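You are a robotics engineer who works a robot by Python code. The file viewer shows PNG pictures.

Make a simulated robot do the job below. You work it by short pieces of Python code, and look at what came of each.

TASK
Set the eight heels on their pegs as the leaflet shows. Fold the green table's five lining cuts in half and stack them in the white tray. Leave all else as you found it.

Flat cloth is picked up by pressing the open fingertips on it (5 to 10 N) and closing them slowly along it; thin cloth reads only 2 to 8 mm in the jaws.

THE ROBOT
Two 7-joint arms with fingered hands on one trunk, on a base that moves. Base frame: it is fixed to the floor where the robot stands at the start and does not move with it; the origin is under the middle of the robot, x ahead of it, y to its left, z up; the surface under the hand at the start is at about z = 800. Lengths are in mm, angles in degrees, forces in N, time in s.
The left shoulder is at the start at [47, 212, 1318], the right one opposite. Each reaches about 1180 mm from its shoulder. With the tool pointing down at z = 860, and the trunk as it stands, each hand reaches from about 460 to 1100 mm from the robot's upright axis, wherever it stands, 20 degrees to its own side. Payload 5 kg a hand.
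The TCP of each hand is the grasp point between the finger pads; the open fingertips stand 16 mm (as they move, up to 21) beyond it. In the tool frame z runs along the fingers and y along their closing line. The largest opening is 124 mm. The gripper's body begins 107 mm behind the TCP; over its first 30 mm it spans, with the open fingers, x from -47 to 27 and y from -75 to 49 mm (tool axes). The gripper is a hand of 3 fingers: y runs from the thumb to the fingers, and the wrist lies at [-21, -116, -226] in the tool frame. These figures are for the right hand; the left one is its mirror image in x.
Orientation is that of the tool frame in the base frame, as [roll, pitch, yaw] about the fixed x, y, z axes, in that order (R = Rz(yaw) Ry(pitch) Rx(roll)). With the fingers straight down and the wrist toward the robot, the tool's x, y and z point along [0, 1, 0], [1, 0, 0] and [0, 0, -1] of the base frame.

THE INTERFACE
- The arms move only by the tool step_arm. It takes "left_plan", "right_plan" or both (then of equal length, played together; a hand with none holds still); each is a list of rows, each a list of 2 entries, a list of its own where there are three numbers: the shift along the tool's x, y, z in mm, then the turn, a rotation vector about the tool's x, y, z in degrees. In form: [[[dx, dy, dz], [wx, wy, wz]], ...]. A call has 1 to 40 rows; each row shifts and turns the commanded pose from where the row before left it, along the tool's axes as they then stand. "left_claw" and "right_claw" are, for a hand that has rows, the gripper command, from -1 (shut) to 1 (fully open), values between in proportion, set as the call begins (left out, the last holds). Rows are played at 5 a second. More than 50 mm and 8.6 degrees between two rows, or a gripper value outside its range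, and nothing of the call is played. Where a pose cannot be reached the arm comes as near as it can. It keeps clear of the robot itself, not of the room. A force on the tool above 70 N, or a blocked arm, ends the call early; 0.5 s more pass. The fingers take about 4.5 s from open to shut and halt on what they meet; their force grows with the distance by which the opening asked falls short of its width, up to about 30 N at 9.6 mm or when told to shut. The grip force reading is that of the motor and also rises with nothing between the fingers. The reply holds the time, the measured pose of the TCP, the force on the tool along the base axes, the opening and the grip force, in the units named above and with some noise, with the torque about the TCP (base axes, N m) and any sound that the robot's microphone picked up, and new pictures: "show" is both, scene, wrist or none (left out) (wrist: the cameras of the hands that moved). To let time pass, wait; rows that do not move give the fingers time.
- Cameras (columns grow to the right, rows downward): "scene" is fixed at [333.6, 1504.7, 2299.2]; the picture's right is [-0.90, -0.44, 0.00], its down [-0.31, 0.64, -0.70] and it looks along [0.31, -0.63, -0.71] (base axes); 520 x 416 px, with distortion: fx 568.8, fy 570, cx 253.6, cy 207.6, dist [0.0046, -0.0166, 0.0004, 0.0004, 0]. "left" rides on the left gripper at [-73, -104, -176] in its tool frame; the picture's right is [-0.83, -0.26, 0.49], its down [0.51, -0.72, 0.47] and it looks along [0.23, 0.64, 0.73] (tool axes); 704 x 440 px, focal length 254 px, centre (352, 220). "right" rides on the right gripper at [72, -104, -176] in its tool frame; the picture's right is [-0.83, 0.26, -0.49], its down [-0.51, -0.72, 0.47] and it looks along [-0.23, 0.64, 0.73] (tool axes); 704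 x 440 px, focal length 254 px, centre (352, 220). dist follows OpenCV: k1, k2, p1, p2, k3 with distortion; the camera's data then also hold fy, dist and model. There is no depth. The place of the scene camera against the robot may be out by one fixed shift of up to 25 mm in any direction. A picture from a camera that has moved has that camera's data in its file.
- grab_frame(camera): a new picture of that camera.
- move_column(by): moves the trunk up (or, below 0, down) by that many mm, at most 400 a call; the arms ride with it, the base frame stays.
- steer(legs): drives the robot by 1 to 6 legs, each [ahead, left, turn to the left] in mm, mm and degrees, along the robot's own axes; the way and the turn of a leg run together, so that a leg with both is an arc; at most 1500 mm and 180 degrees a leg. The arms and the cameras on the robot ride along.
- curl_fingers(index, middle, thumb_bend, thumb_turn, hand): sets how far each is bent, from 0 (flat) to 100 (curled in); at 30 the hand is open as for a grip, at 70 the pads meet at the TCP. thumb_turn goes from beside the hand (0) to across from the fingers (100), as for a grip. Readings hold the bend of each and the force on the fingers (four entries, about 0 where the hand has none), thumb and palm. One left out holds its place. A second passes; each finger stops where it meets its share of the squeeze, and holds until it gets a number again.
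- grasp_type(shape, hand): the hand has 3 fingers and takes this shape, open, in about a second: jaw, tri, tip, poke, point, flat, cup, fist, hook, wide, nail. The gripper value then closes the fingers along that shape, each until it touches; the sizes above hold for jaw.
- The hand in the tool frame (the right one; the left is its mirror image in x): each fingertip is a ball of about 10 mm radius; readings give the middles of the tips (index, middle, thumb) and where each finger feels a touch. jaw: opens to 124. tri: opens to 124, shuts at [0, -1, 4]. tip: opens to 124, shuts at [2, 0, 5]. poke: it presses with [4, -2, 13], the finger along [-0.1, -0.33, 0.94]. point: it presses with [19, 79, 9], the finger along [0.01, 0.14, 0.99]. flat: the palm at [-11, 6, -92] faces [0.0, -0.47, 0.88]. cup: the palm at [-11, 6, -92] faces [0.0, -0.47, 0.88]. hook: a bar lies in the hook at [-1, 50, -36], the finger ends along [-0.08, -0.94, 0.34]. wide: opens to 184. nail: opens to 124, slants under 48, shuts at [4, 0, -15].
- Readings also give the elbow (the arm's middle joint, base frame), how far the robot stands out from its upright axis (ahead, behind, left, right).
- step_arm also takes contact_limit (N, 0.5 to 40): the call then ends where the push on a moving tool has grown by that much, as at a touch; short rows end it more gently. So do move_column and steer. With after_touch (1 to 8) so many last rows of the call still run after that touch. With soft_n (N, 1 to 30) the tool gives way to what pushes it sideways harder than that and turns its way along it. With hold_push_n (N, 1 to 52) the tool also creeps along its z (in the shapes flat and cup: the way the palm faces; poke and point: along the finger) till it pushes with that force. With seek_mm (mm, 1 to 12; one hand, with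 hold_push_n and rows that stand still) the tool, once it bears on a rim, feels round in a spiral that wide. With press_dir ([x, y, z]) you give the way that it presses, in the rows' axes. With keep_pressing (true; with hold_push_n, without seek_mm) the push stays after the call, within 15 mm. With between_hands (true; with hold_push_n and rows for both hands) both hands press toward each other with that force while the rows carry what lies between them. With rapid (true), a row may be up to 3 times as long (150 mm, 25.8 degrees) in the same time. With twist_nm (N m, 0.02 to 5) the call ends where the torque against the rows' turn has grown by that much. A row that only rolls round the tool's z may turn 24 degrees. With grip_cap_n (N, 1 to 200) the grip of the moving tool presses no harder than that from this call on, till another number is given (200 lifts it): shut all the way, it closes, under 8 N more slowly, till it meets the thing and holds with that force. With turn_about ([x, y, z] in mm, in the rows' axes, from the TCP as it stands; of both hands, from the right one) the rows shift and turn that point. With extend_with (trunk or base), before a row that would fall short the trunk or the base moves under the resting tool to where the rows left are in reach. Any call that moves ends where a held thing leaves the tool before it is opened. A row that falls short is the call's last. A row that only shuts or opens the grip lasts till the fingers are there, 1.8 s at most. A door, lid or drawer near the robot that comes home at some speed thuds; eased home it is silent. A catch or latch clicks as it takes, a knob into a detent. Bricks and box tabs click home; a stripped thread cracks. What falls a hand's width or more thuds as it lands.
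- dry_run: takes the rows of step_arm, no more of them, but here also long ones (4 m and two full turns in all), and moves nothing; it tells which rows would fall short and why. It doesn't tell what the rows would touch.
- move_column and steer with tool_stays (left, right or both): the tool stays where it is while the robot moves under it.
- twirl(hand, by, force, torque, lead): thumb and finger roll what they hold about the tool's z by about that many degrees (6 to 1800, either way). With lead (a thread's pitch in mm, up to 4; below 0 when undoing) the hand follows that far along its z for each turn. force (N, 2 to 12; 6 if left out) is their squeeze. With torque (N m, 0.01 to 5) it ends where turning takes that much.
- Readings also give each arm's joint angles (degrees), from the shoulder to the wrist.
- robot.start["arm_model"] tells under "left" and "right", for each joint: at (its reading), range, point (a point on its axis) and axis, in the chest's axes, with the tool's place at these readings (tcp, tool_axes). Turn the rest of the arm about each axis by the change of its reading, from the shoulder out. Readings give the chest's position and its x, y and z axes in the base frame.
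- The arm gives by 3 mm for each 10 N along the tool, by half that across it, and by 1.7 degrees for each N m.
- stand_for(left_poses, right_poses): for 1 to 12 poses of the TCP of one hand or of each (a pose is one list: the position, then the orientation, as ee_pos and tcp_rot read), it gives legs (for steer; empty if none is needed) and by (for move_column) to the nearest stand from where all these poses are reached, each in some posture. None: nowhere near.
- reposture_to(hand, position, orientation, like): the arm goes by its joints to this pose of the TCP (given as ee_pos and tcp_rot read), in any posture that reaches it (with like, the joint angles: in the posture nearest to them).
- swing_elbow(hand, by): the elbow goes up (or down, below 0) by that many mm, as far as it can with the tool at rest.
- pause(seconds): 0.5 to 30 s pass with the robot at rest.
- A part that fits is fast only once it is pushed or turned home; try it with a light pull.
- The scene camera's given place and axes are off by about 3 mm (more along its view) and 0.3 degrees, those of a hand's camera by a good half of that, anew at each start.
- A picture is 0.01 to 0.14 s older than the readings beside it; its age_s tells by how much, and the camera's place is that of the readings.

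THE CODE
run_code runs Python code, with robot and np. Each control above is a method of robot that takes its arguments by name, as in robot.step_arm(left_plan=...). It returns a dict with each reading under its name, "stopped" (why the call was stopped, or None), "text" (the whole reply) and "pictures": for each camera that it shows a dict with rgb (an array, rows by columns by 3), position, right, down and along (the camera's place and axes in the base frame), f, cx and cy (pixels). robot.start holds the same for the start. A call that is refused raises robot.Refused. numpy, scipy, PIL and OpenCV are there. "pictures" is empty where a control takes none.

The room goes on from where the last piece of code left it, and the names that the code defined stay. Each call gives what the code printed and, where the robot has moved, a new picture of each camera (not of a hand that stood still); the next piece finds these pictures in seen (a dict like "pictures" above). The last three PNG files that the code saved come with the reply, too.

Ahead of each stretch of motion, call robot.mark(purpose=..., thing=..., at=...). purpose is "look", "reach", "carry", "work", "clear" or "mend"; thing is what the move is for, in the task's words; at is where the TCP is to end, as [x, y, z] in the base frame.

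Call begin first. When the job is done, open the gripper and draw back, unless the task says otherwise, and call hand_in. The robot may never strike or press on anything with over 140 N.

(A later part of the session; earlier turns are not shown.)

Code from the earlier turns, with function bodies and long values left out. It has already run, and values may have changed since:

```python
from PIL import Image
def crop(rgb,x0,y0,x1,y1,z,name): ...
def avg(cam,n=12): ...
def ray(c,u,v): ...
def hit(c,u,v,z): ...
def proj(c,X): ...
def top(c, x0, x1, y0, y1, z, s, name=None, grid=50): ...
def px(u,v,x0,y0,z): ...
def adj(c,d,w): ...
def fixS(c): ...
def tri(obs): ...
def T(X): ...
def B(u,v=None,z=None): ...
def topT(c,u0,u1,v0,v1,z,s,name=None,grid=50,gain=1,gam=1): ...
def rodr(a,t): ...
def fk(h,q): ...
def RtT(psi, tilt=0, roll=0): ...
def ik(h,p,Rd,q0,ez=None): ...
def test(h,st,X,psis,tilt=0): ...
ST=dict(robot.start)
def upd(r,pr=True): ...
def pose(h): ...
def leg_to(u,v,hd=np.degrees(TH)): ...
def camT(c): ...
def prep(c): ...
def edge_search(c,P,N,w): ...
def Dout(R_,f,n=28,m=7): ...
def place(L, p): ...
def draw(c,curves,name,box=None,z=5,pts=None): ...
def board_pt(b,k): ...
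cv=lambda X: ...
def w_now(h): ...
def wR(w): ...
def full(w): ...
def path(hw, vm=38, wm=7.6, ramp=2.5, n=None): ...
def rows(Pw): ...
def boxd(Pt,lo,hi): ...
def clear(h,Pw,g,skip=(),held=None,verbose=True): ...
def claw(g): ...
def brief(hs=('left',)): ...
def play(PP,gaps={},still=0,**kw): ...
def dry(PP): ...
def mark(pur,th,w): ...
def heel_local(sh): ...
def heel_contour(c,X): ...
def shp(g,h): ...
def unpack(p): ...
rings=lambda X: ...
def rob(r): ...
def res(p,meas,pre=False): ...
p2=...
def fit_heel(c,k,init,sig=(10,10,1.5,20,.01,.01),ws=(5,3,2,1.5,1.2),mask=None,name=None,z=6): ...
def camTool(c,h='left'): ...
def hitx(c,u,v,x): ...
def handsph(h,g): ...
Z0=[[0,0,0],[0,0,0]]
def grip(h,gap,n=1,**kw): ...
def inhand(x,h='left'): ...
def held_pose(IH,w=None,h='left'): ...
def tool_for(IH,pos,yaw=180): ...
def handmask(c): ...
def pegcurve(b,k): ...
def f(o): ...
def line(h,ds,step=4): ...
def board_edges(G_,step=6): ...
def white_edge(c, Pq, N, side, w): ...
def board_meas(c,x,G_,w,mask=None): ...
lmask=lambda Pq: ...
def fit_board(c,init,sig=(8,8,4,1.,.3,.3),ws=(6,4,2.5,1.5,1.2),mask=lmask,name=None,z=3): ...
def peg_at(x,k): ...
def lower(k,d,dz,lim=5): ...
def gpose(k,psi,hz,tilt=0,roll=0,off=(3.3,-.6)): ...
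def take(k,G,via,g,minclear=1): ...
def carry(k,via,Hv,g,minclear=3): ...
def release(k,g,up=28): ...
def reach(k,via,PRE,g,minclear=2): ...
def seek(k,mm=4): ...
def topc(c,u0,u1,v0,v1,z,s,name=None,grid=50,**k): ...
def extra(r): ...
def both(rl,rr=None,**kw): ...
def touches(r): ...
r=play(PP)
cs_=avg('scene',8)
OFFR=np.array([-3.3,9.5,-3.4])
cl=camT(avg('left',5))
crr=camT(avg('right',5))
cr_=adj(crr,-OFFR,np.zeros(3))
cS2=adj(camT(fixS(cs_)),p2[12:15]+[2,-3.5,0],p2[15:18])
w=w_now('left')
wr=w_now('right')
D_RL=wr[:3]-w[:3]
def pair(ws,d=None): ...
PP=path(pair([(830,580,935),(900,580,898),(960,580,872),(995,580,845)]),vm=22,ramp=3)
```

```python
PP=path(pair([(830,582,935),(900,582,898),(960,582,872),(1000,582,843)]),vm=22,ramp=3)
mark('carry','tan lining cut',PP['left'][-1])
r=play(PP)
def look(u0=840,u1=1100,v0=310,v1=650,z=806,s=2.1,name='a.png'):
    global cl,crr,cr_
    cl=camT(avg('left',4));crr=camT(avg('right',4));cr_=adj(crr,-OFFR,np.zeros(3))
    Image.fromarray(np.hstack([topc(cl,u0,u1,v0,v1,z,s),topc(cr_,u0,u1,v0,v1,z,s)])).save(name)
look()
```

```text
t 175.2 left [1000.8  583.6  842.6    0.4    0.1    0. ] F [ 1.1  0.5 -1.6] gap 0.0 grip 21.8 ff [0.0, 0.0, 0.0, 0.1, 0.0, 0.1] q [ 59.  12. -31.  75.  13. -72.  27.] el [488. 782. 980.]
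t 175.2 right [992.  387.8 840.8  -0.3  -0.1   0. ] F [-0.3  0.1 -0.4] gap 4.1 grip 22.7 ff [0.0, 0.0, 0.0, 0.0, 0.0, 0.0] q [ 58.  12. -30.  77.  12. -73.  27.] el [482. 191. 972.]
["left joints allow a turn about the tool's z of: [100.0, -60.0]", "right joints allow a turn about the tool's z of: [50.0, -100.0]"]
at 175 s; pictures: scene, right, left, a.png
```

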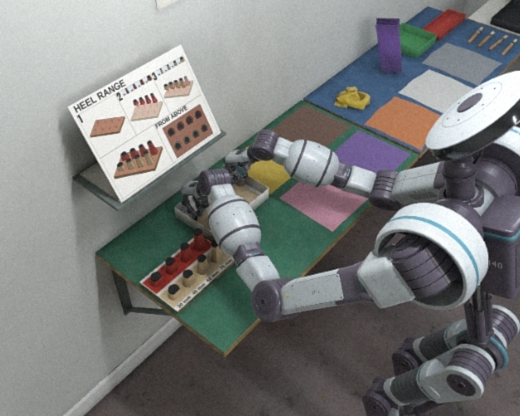

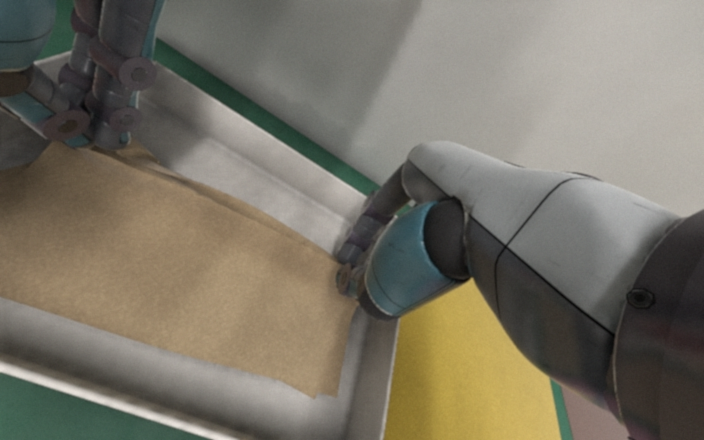

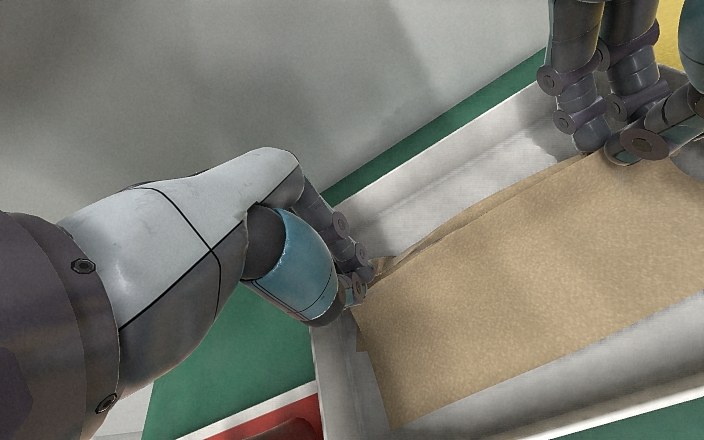

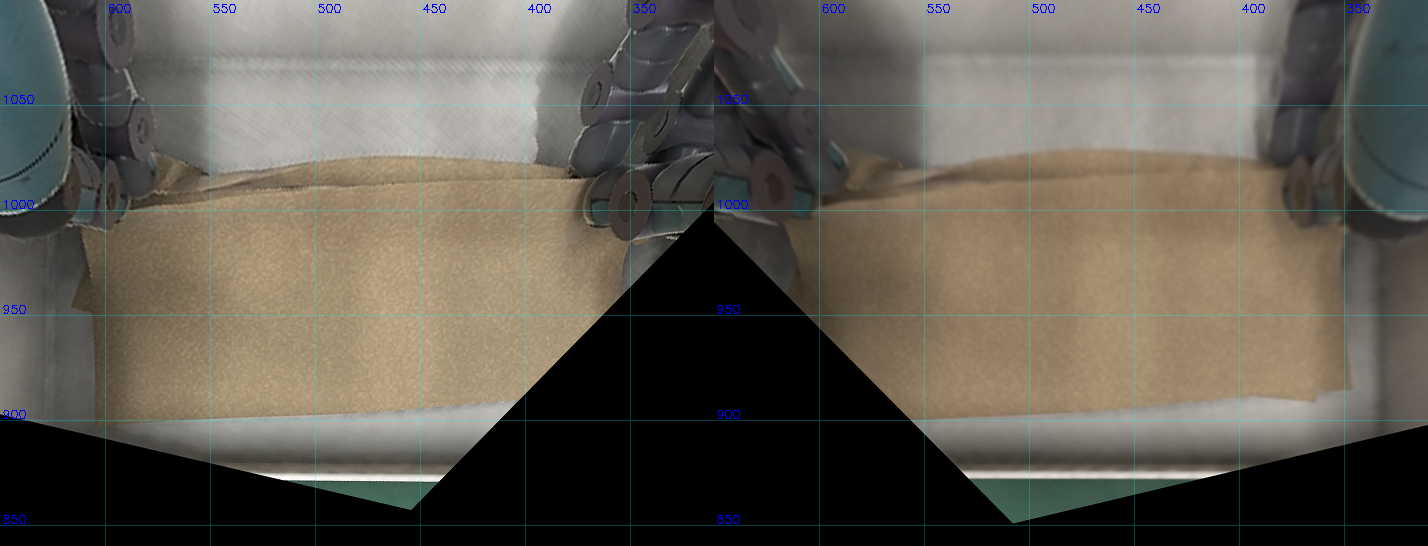

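```python
w=w_now('left');wr=w_now('right')
PP=path({'left':[w+[4,-2,-17,0,0,0]],'right':[wr+[4,0,-17,0,0,0]]},vm=10,ramp=1)
mark('mend','tan lining cut',PP['left'][-1])
r=play(PP)
r=grip('left',22,3)
look()
crop(cl['rgb'],300,190,480,440,5,'b.png');crop(crr['rgb'],0,60,240,260,5,'c.png')
```

```text
t 176.4 left [1005.   581.4  825.7    0.3    0.1   -0.1] F [ 0.9 -0.5 -1.2] gap 0.0 grip 22.6 ff [0.1, 0.1, 0.0, 0.1, 0.1, 0.0] q [ 59.  12. -31.  73.  12. -70.  27.] el [488. 777. 979.]
t 176.4 right [996.  388.7 824.6  -0.3  -0.    0. ] F [-0.4  1.1  0.4] gap 4.1 grip 22.1 ff [0.0, 0.0, 0.0, 0.1, 0.1, 0.0] q [ 57.  12. -30.  75.  12. -71.  26.] el [481. 195. 970.]
["left joints allow a turn about the tool's z of: [90.0, -60.0]", "right joints allow a turn about the tool's z of: [50.0, -100.0]"]
t 177.8 left [1004.8  582.1  825.2    0.4    0.1    0. ] F [ 1.2  0.7 -1.6] gap 22.0 grip 0.0 ff [0.0, 0.0, 0.0, 0.0, 0.0, 0.1] q [ 59.  12. -31.  73.  12. -70.  27.] el [488. 777. 978.]
[[-8.2, 20.5, 4.4], [16.3, 20.9, 3.9], [0.0, -21.7, 3.5]] []
at 178 s; pictures: scene, right, left, a.png, b.png, c.png
```

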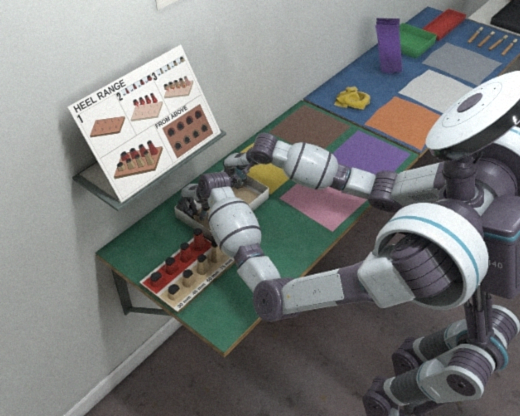

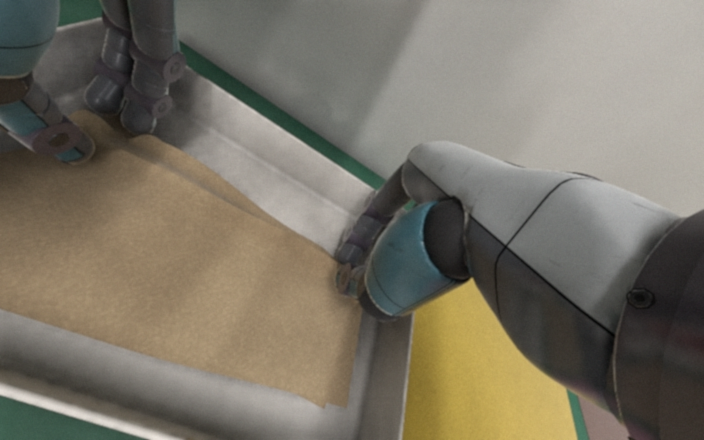

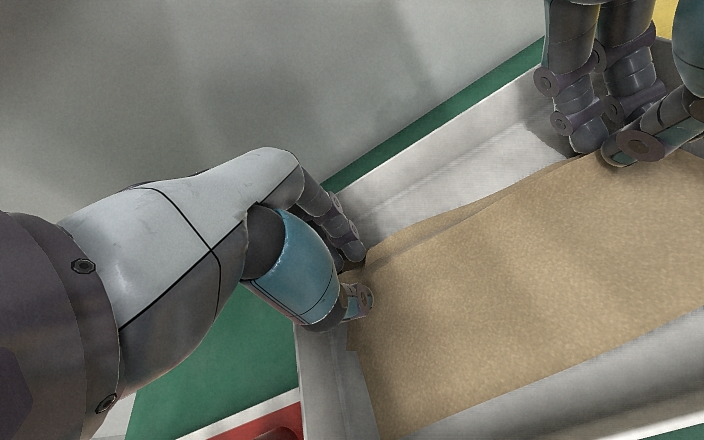

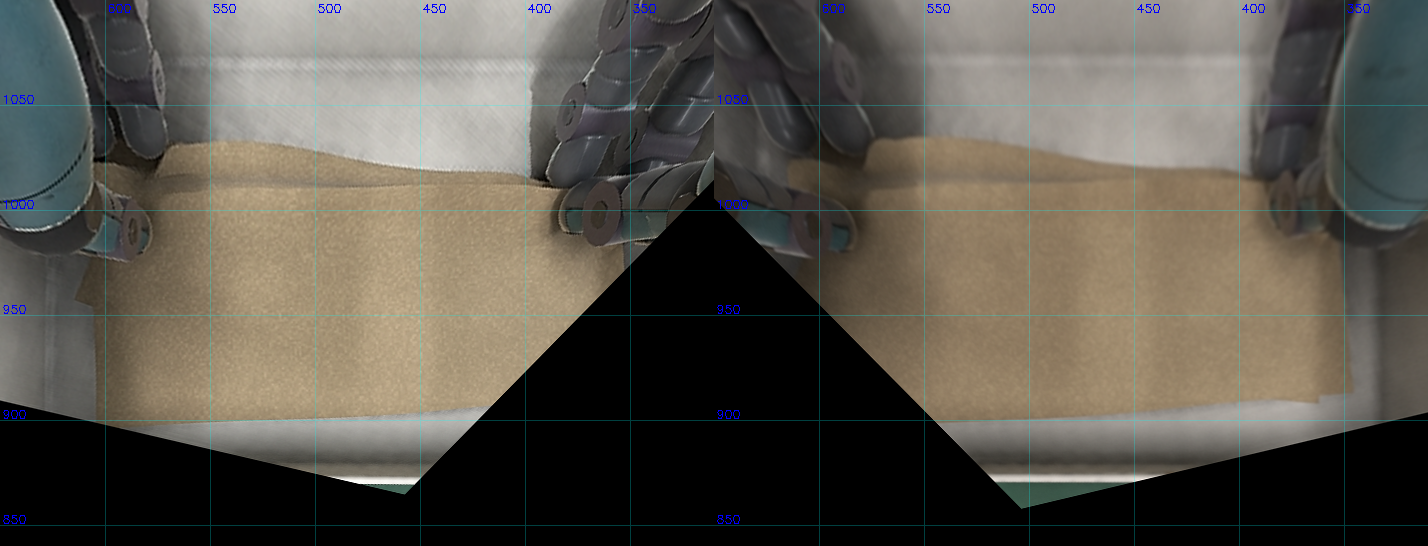

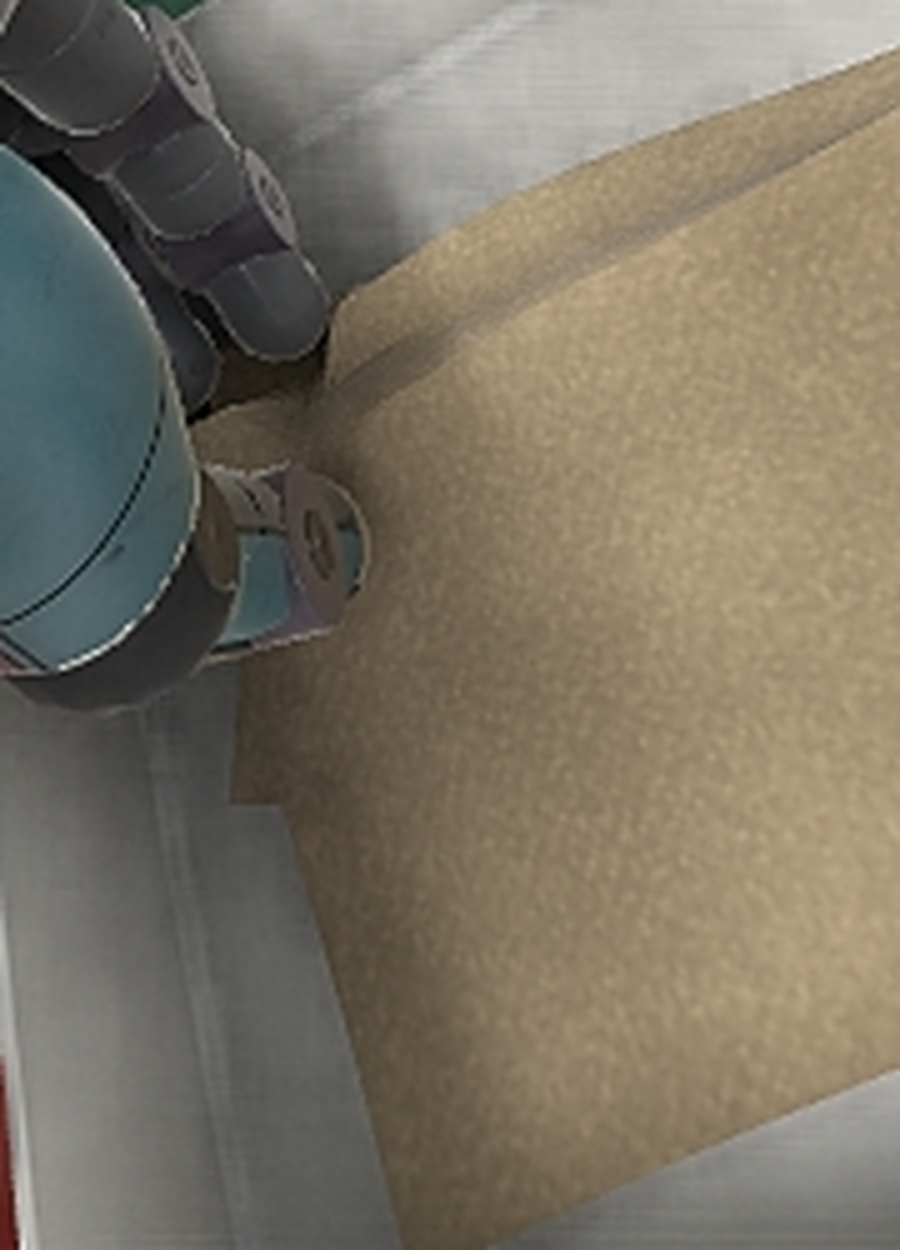

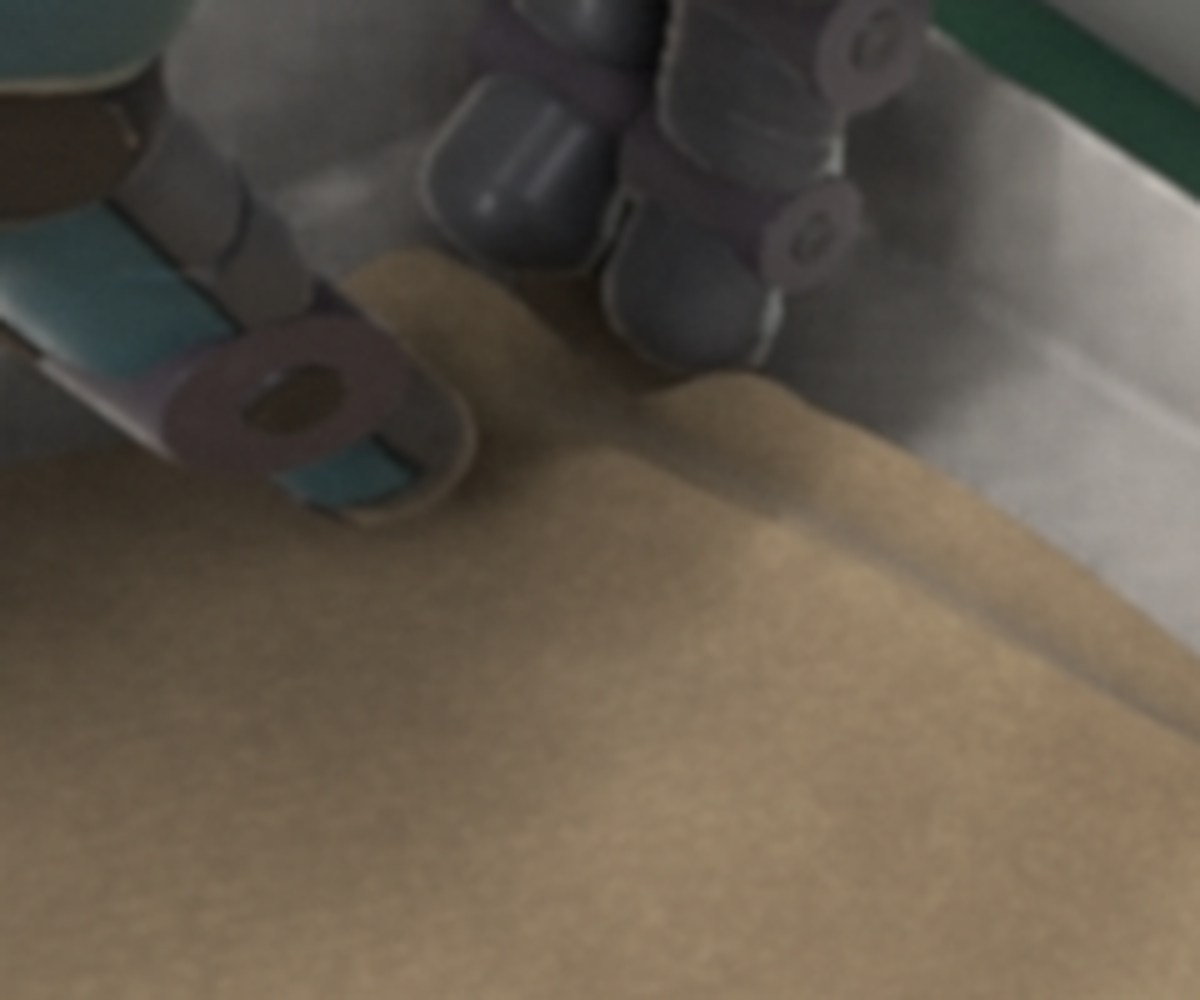

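```python
for nm,a,b_ in(('crest top',(245,405),(410,250)),('notch',(322,385),(635,398)),('loop top',(345,297),(745,372)),('valley start',(330,415),(600,448))):
    print(nm,*tri([(cl,px(*a,300,190,5)),(cr_,px(*b_,0,60,5))]))
print(hit(cl,*px(229,803,300,190,5),804),hit(cl,*px(400,1250,300,190,5),805))
print(cl['position'],cr_['position'])
Image.fromarray(np.hstack([topc(cl,960,1060,520,640,814,6,grid=10,gam=.6),topc(cr_,960,1060,520,640,814,6,grid=10,gam=.6)])).save('a.png')
```

```text
crest top [988.11555577 570.17961618 859.37125573] [0.44, 0.61]
notch [1013.16450854  574.45839866  813.6553354 ] [0.77, 0.94]
loop top [1018.08649801  561.04562571  826.58858151] [0.49, 0.56]
valley start [1011.14572481  578.33370189  803.09778885] [1.12, 1.43]
[958.14536149 615.90769883 804.        ] [898.92987085 605.3758507  805.        ]
[ 901.12668293  509.40498751 1002.5       ] [ 895.34685316  451.63028719 1002.8       ]
at 178 s; pictures: a.png
```

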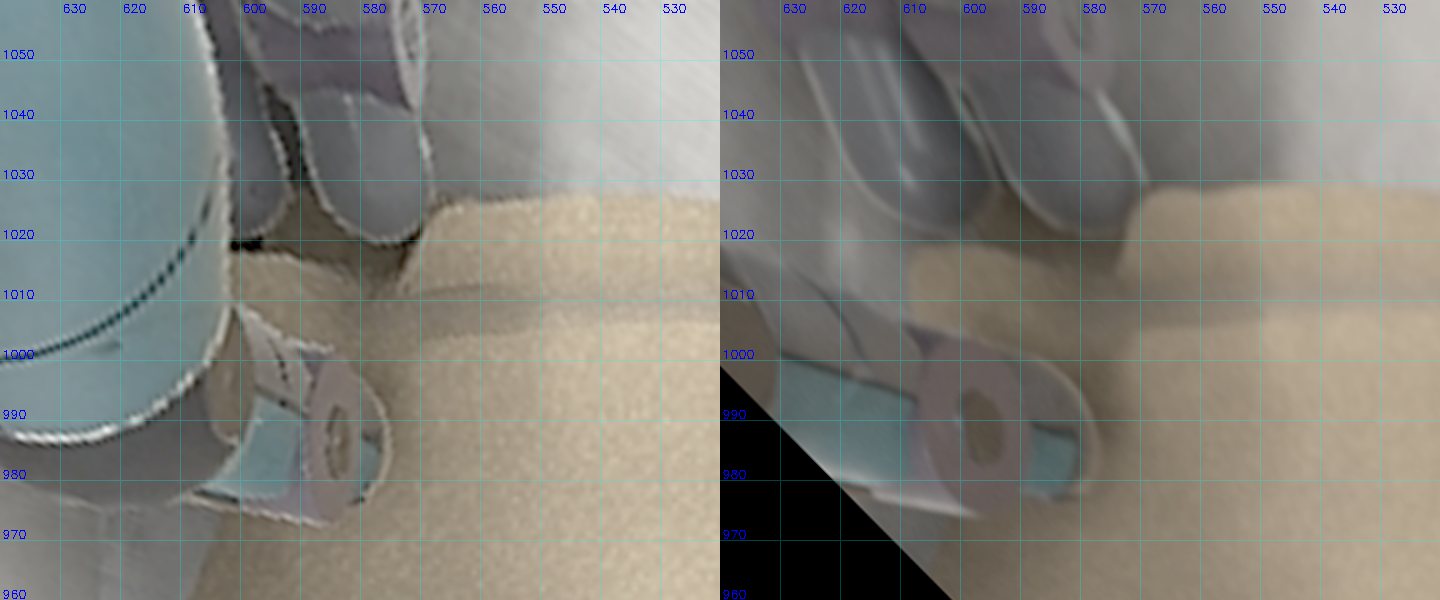

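```python
w=w_now('left')
PP=path({'left':[w+[-1,0,20,0,0,0]]},vm=10,ramp=1)
mark('mend','tan lining cut',PP['left'][-1])
r=play(PP,{'left':13},still=1)
look()
Image.fromarray(np.hstack([topc(cl,940,1070,520,640,814,5,grid=10,gam=.6),topc(cr_,940,1070,520,640,814,5,grid=10,gam=.6)])).save('b.png');crop(crr['rgb'],0,60,240,260,5,'c.png')
```

```text
t 179.3 left [1004.2  581.8  845.7    0.4    0.1    0. ] F [ 1.3  1.  -1.7] gap 13.3 grip 0.0 ff [0.1, 0.1, 0.1, 0.0, 0.1, 0.0] q [ 60.  12. -32.  75.  13. -72.  28.] el [492. 782. 985.]
["left joints allow a turn about the tool's z of: [100.0, -70.0]"]
at 179 s; pictures: scene, left, a.png, b.png, c.png
```

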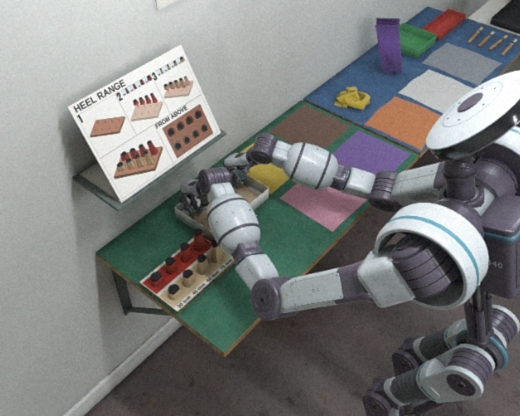

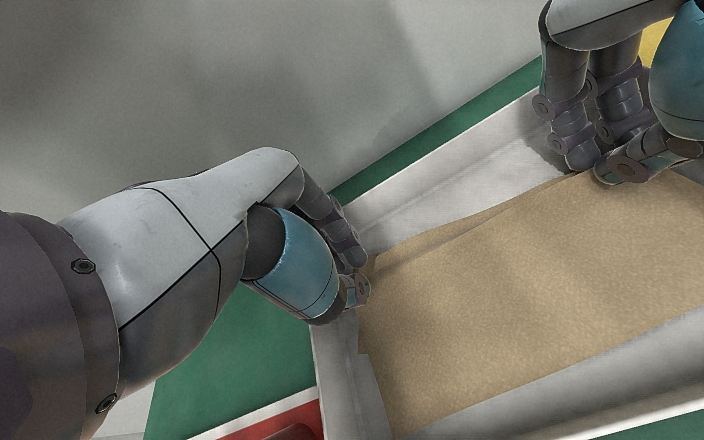

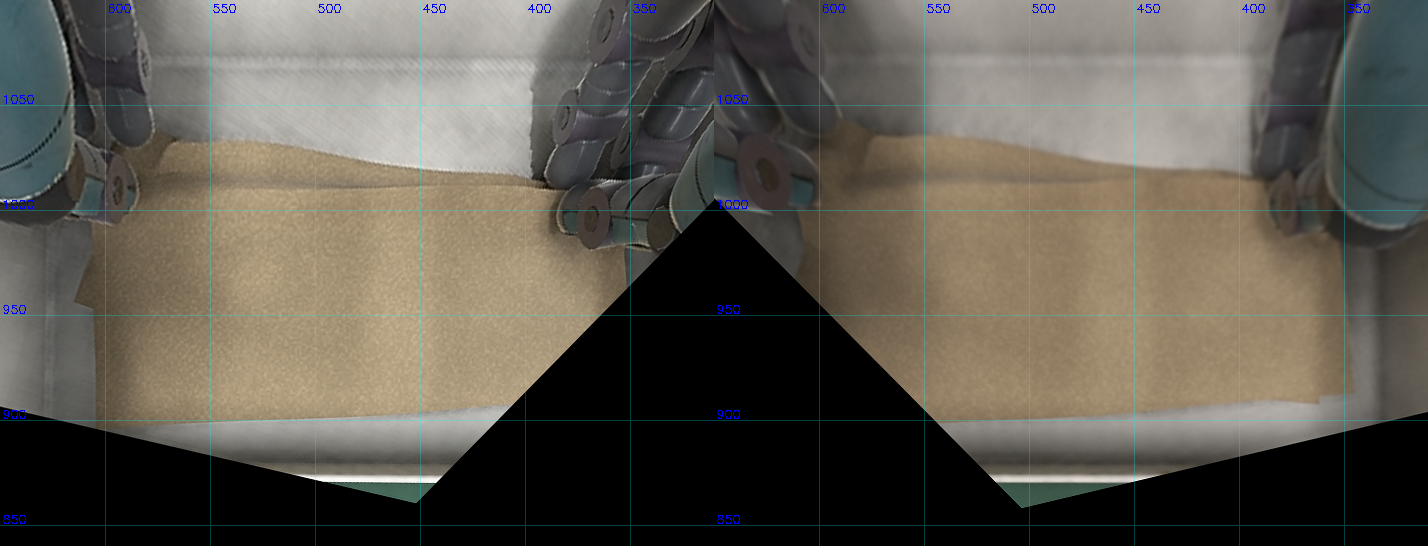

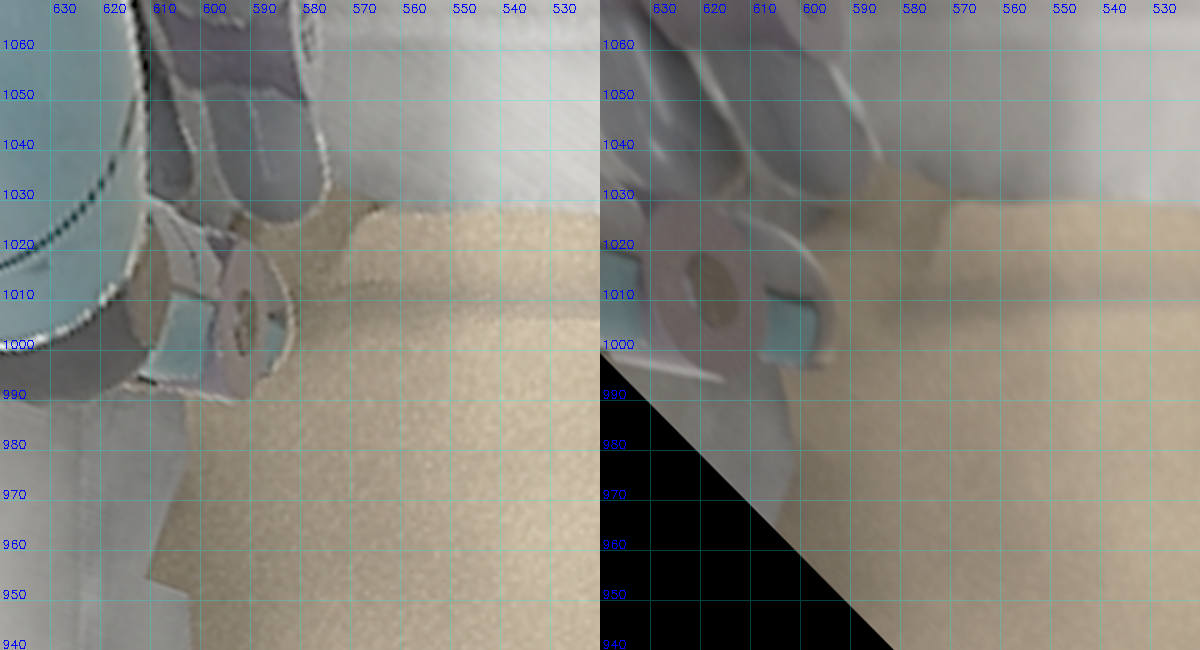

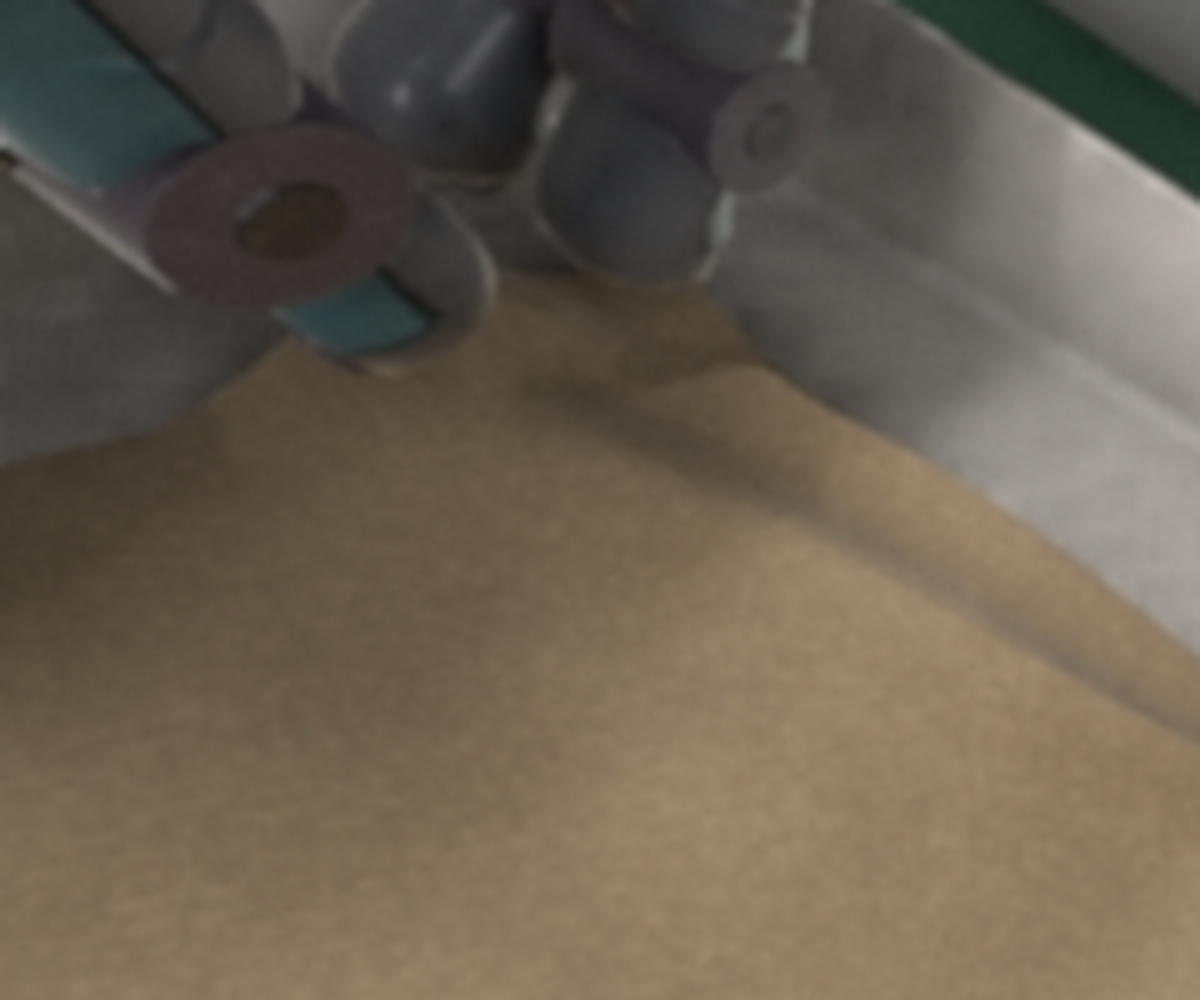

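```python
w=w_now('left')
PP=path({'left':[np.r_[1003,578.5,823,0.4,0,0]]},vm=10,ramp=1)
mark('mend','tan lining cut',[1003,578.5,819])
r=upd(robot.step_arm(left_plan=rows(PP['left'])+[Z0]*4,hold_push_n=5));brief();print([l for l in r['text'].split('\n') if 'left_touch' in l or 'left_mean' in l],T(ST['left_torque']))
r=upd(robot.step_arm(left_plan=[Z0]*8,hold_push_n=5,left_claw=-1,grip_cap_n=7));brief();print(ST['left_fingertips'],T(ST['left_torque']))
look();crop(crr['rgb'],0,60,240,260,5,'c.png')
```

```text
t 181.6 left [1002.9  577.6  820.8    0.3    0.5   -0.2] F [1.2 1.2 5.4] gap 12.5 grip 0.1 ff [0.0, 0.1, 0.1, 0.1, 0.0, 0.1] q [ 58.  12. -32.  73.  12. -69.  28.] el [486. 777. 977.]
['left_mean force: [2.0, 1.9, 8.02]'] [-0.1840308  -0.04725108 -0.09      ]
t 184.4 left [1003.4  577.3  821.1    0.4    0.1   -0.3] F [2.3 1.1 4.7] gap 0.0 grip 7.2 ff [0.1, 0.0, 0.1, 0.1, 0.1, 0.0] q [ 59.  12. -32.  72.  12. -70.  28.] el [487. 776. 979.]
[[-8.4, 8.3, 5.2], [16.2, 3.9, 5.1], [1.1, -6.9, 4.1]] [-0.23520862 -0.00876952 -0.1       ]
at 184 s; pictures: scene, left, a.png, c.png
```

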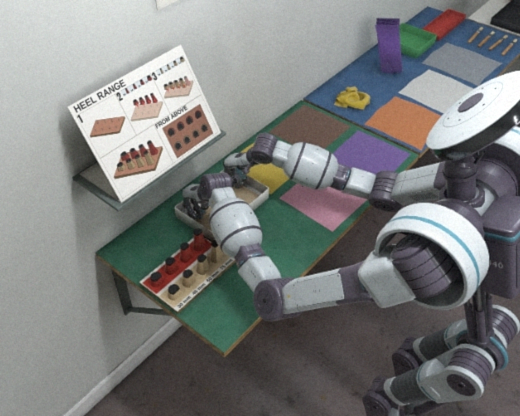

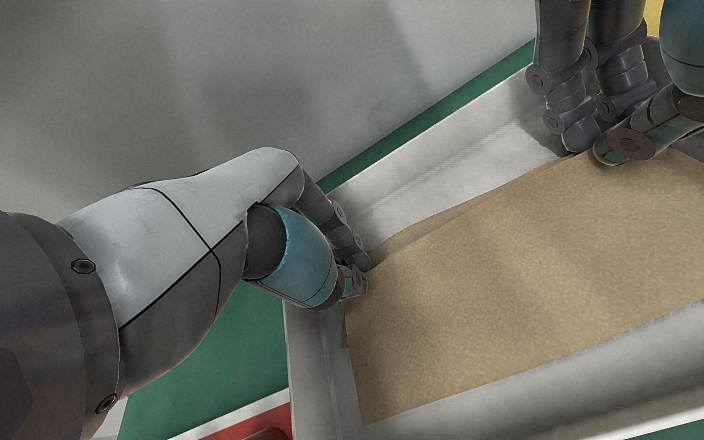

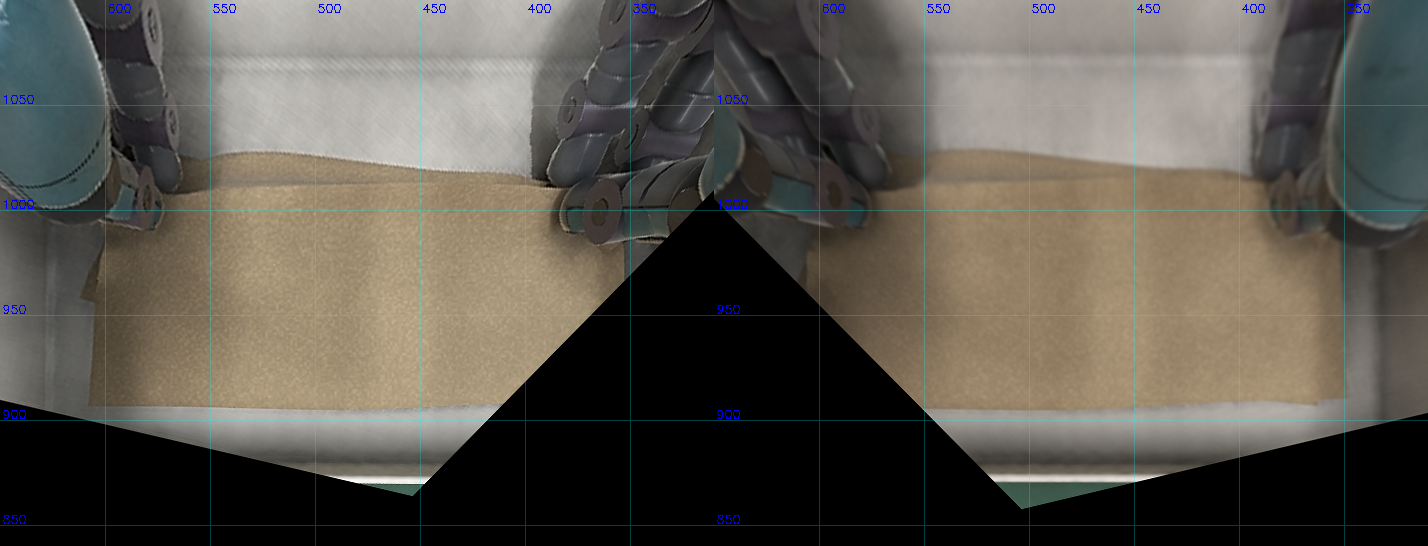

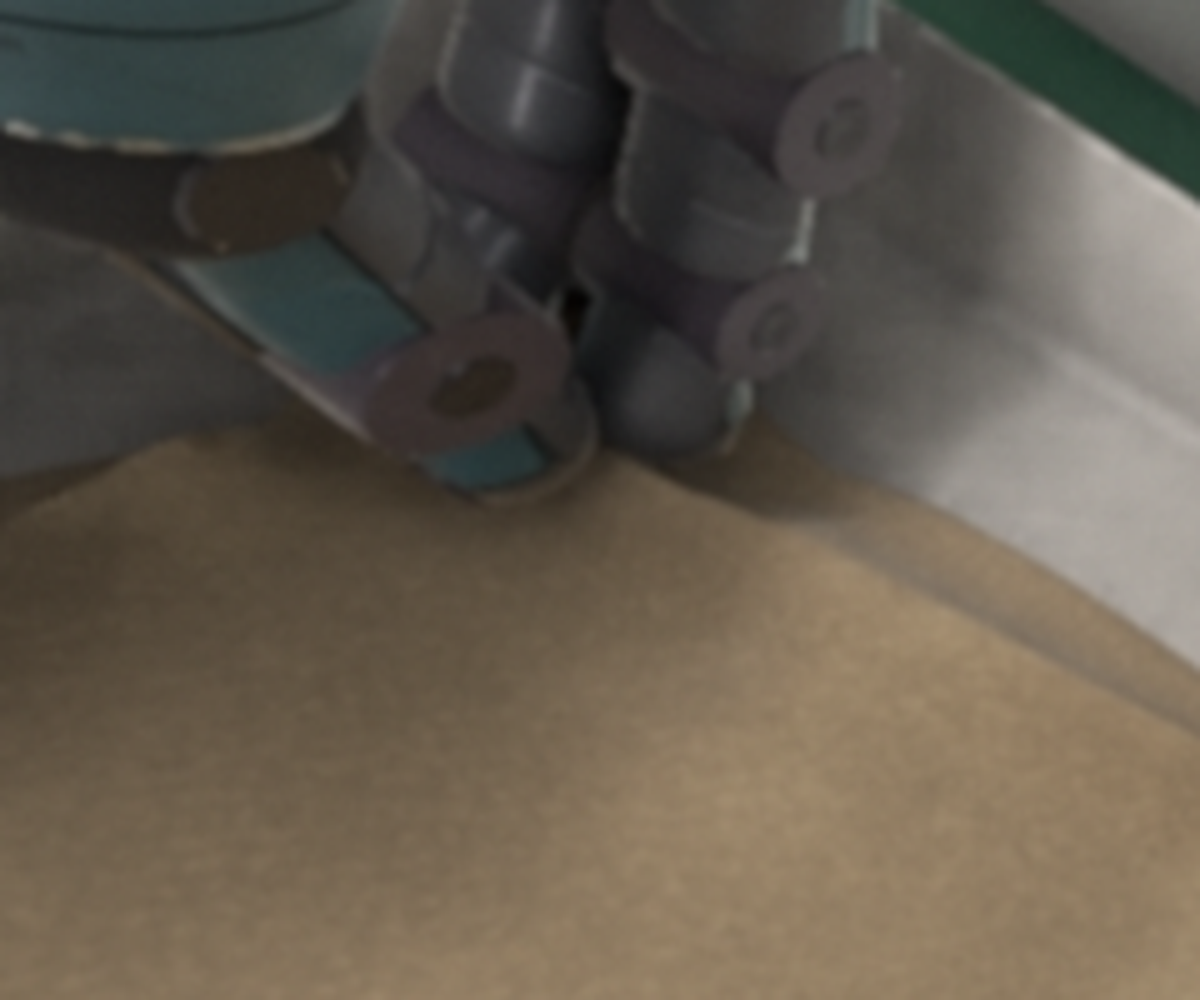

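```python
w=w_now('left');wr=w_now('right');D_RL=np.array([-3-3.5,388.7-577.3,-2.5]);print(w,wr)
PP=path(pair([(999,577.5,840),(955,578,895),(905,579,958)]),vm=20,ramp=3)
_=clear('left',PP['left'],0)
mark('mend','tan lining cut',PP['left'][-1])
r=play(PP);print(ST['left_fingertips'],ST['right_fingertips'])
cs_=avg('scene',8);crop(cs_['rgb'],150,130,330,290,6,'a.png')
cl=camT(avg('left',5));crr=camT(avg('right',5));cr_=adj(crr,-OFFR,np.zeros(3))
crop(cl['rgb'],320,100,704,350,4,'b.png');crop(crr['rgb'],0,80,400,350,4,'c.png')
```

```text
[1003.36326886  577.26204683  821.1           0.4           0.1          -0.3       ] [995.78469042 388.03233154 824.5         -0.3         -0.           0.        ]
left 12 rows; ik err 0.0; q [ 56.  17. -30.  99.  15. -91.  31.] hand-table 5@0; hand-tray 12@0;
t 187.3 left [904.5 579.2 955.   -0.2  -0.3   0.2] F [ 1.5  0.8 -1.8] gap 0.0 grip 2.4 ff [0.0, 0.0, 0.0, 0.0, 0.0, 0.0] q [ 56.  17. -30.  99.  15. -91.  30.] el [466. 818. 971.]
t 187.3 right [899.5 390.  955.    0.2   0.    0. ] F [-0.  -0.3 -0.4] gap 4.1 grip 22.2 ff [0.0, 0.0, 0.0, 0.1, 0.0, 0.1] q [ 55.  16. -28. 100.  14. -92.  29.] el [460. 158. 963.]
["left joints allow a turn about the tool's z of: [210.0, -50.0]", "right joints allow a turn about the tool's z of: [50.0, -210.0]"]
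[[-9.1, 7.7, 4.5], [15.5, 4.5, 4.4], [1.2, -7.3, 3.4]] [[8.4, 11.6, 3.0], [-17.5, -0.9, 4.2], [1.9, -5.8, 0.4]]
at 187 s; pictures: scene, right, left, a.png, b.png, c.png
```

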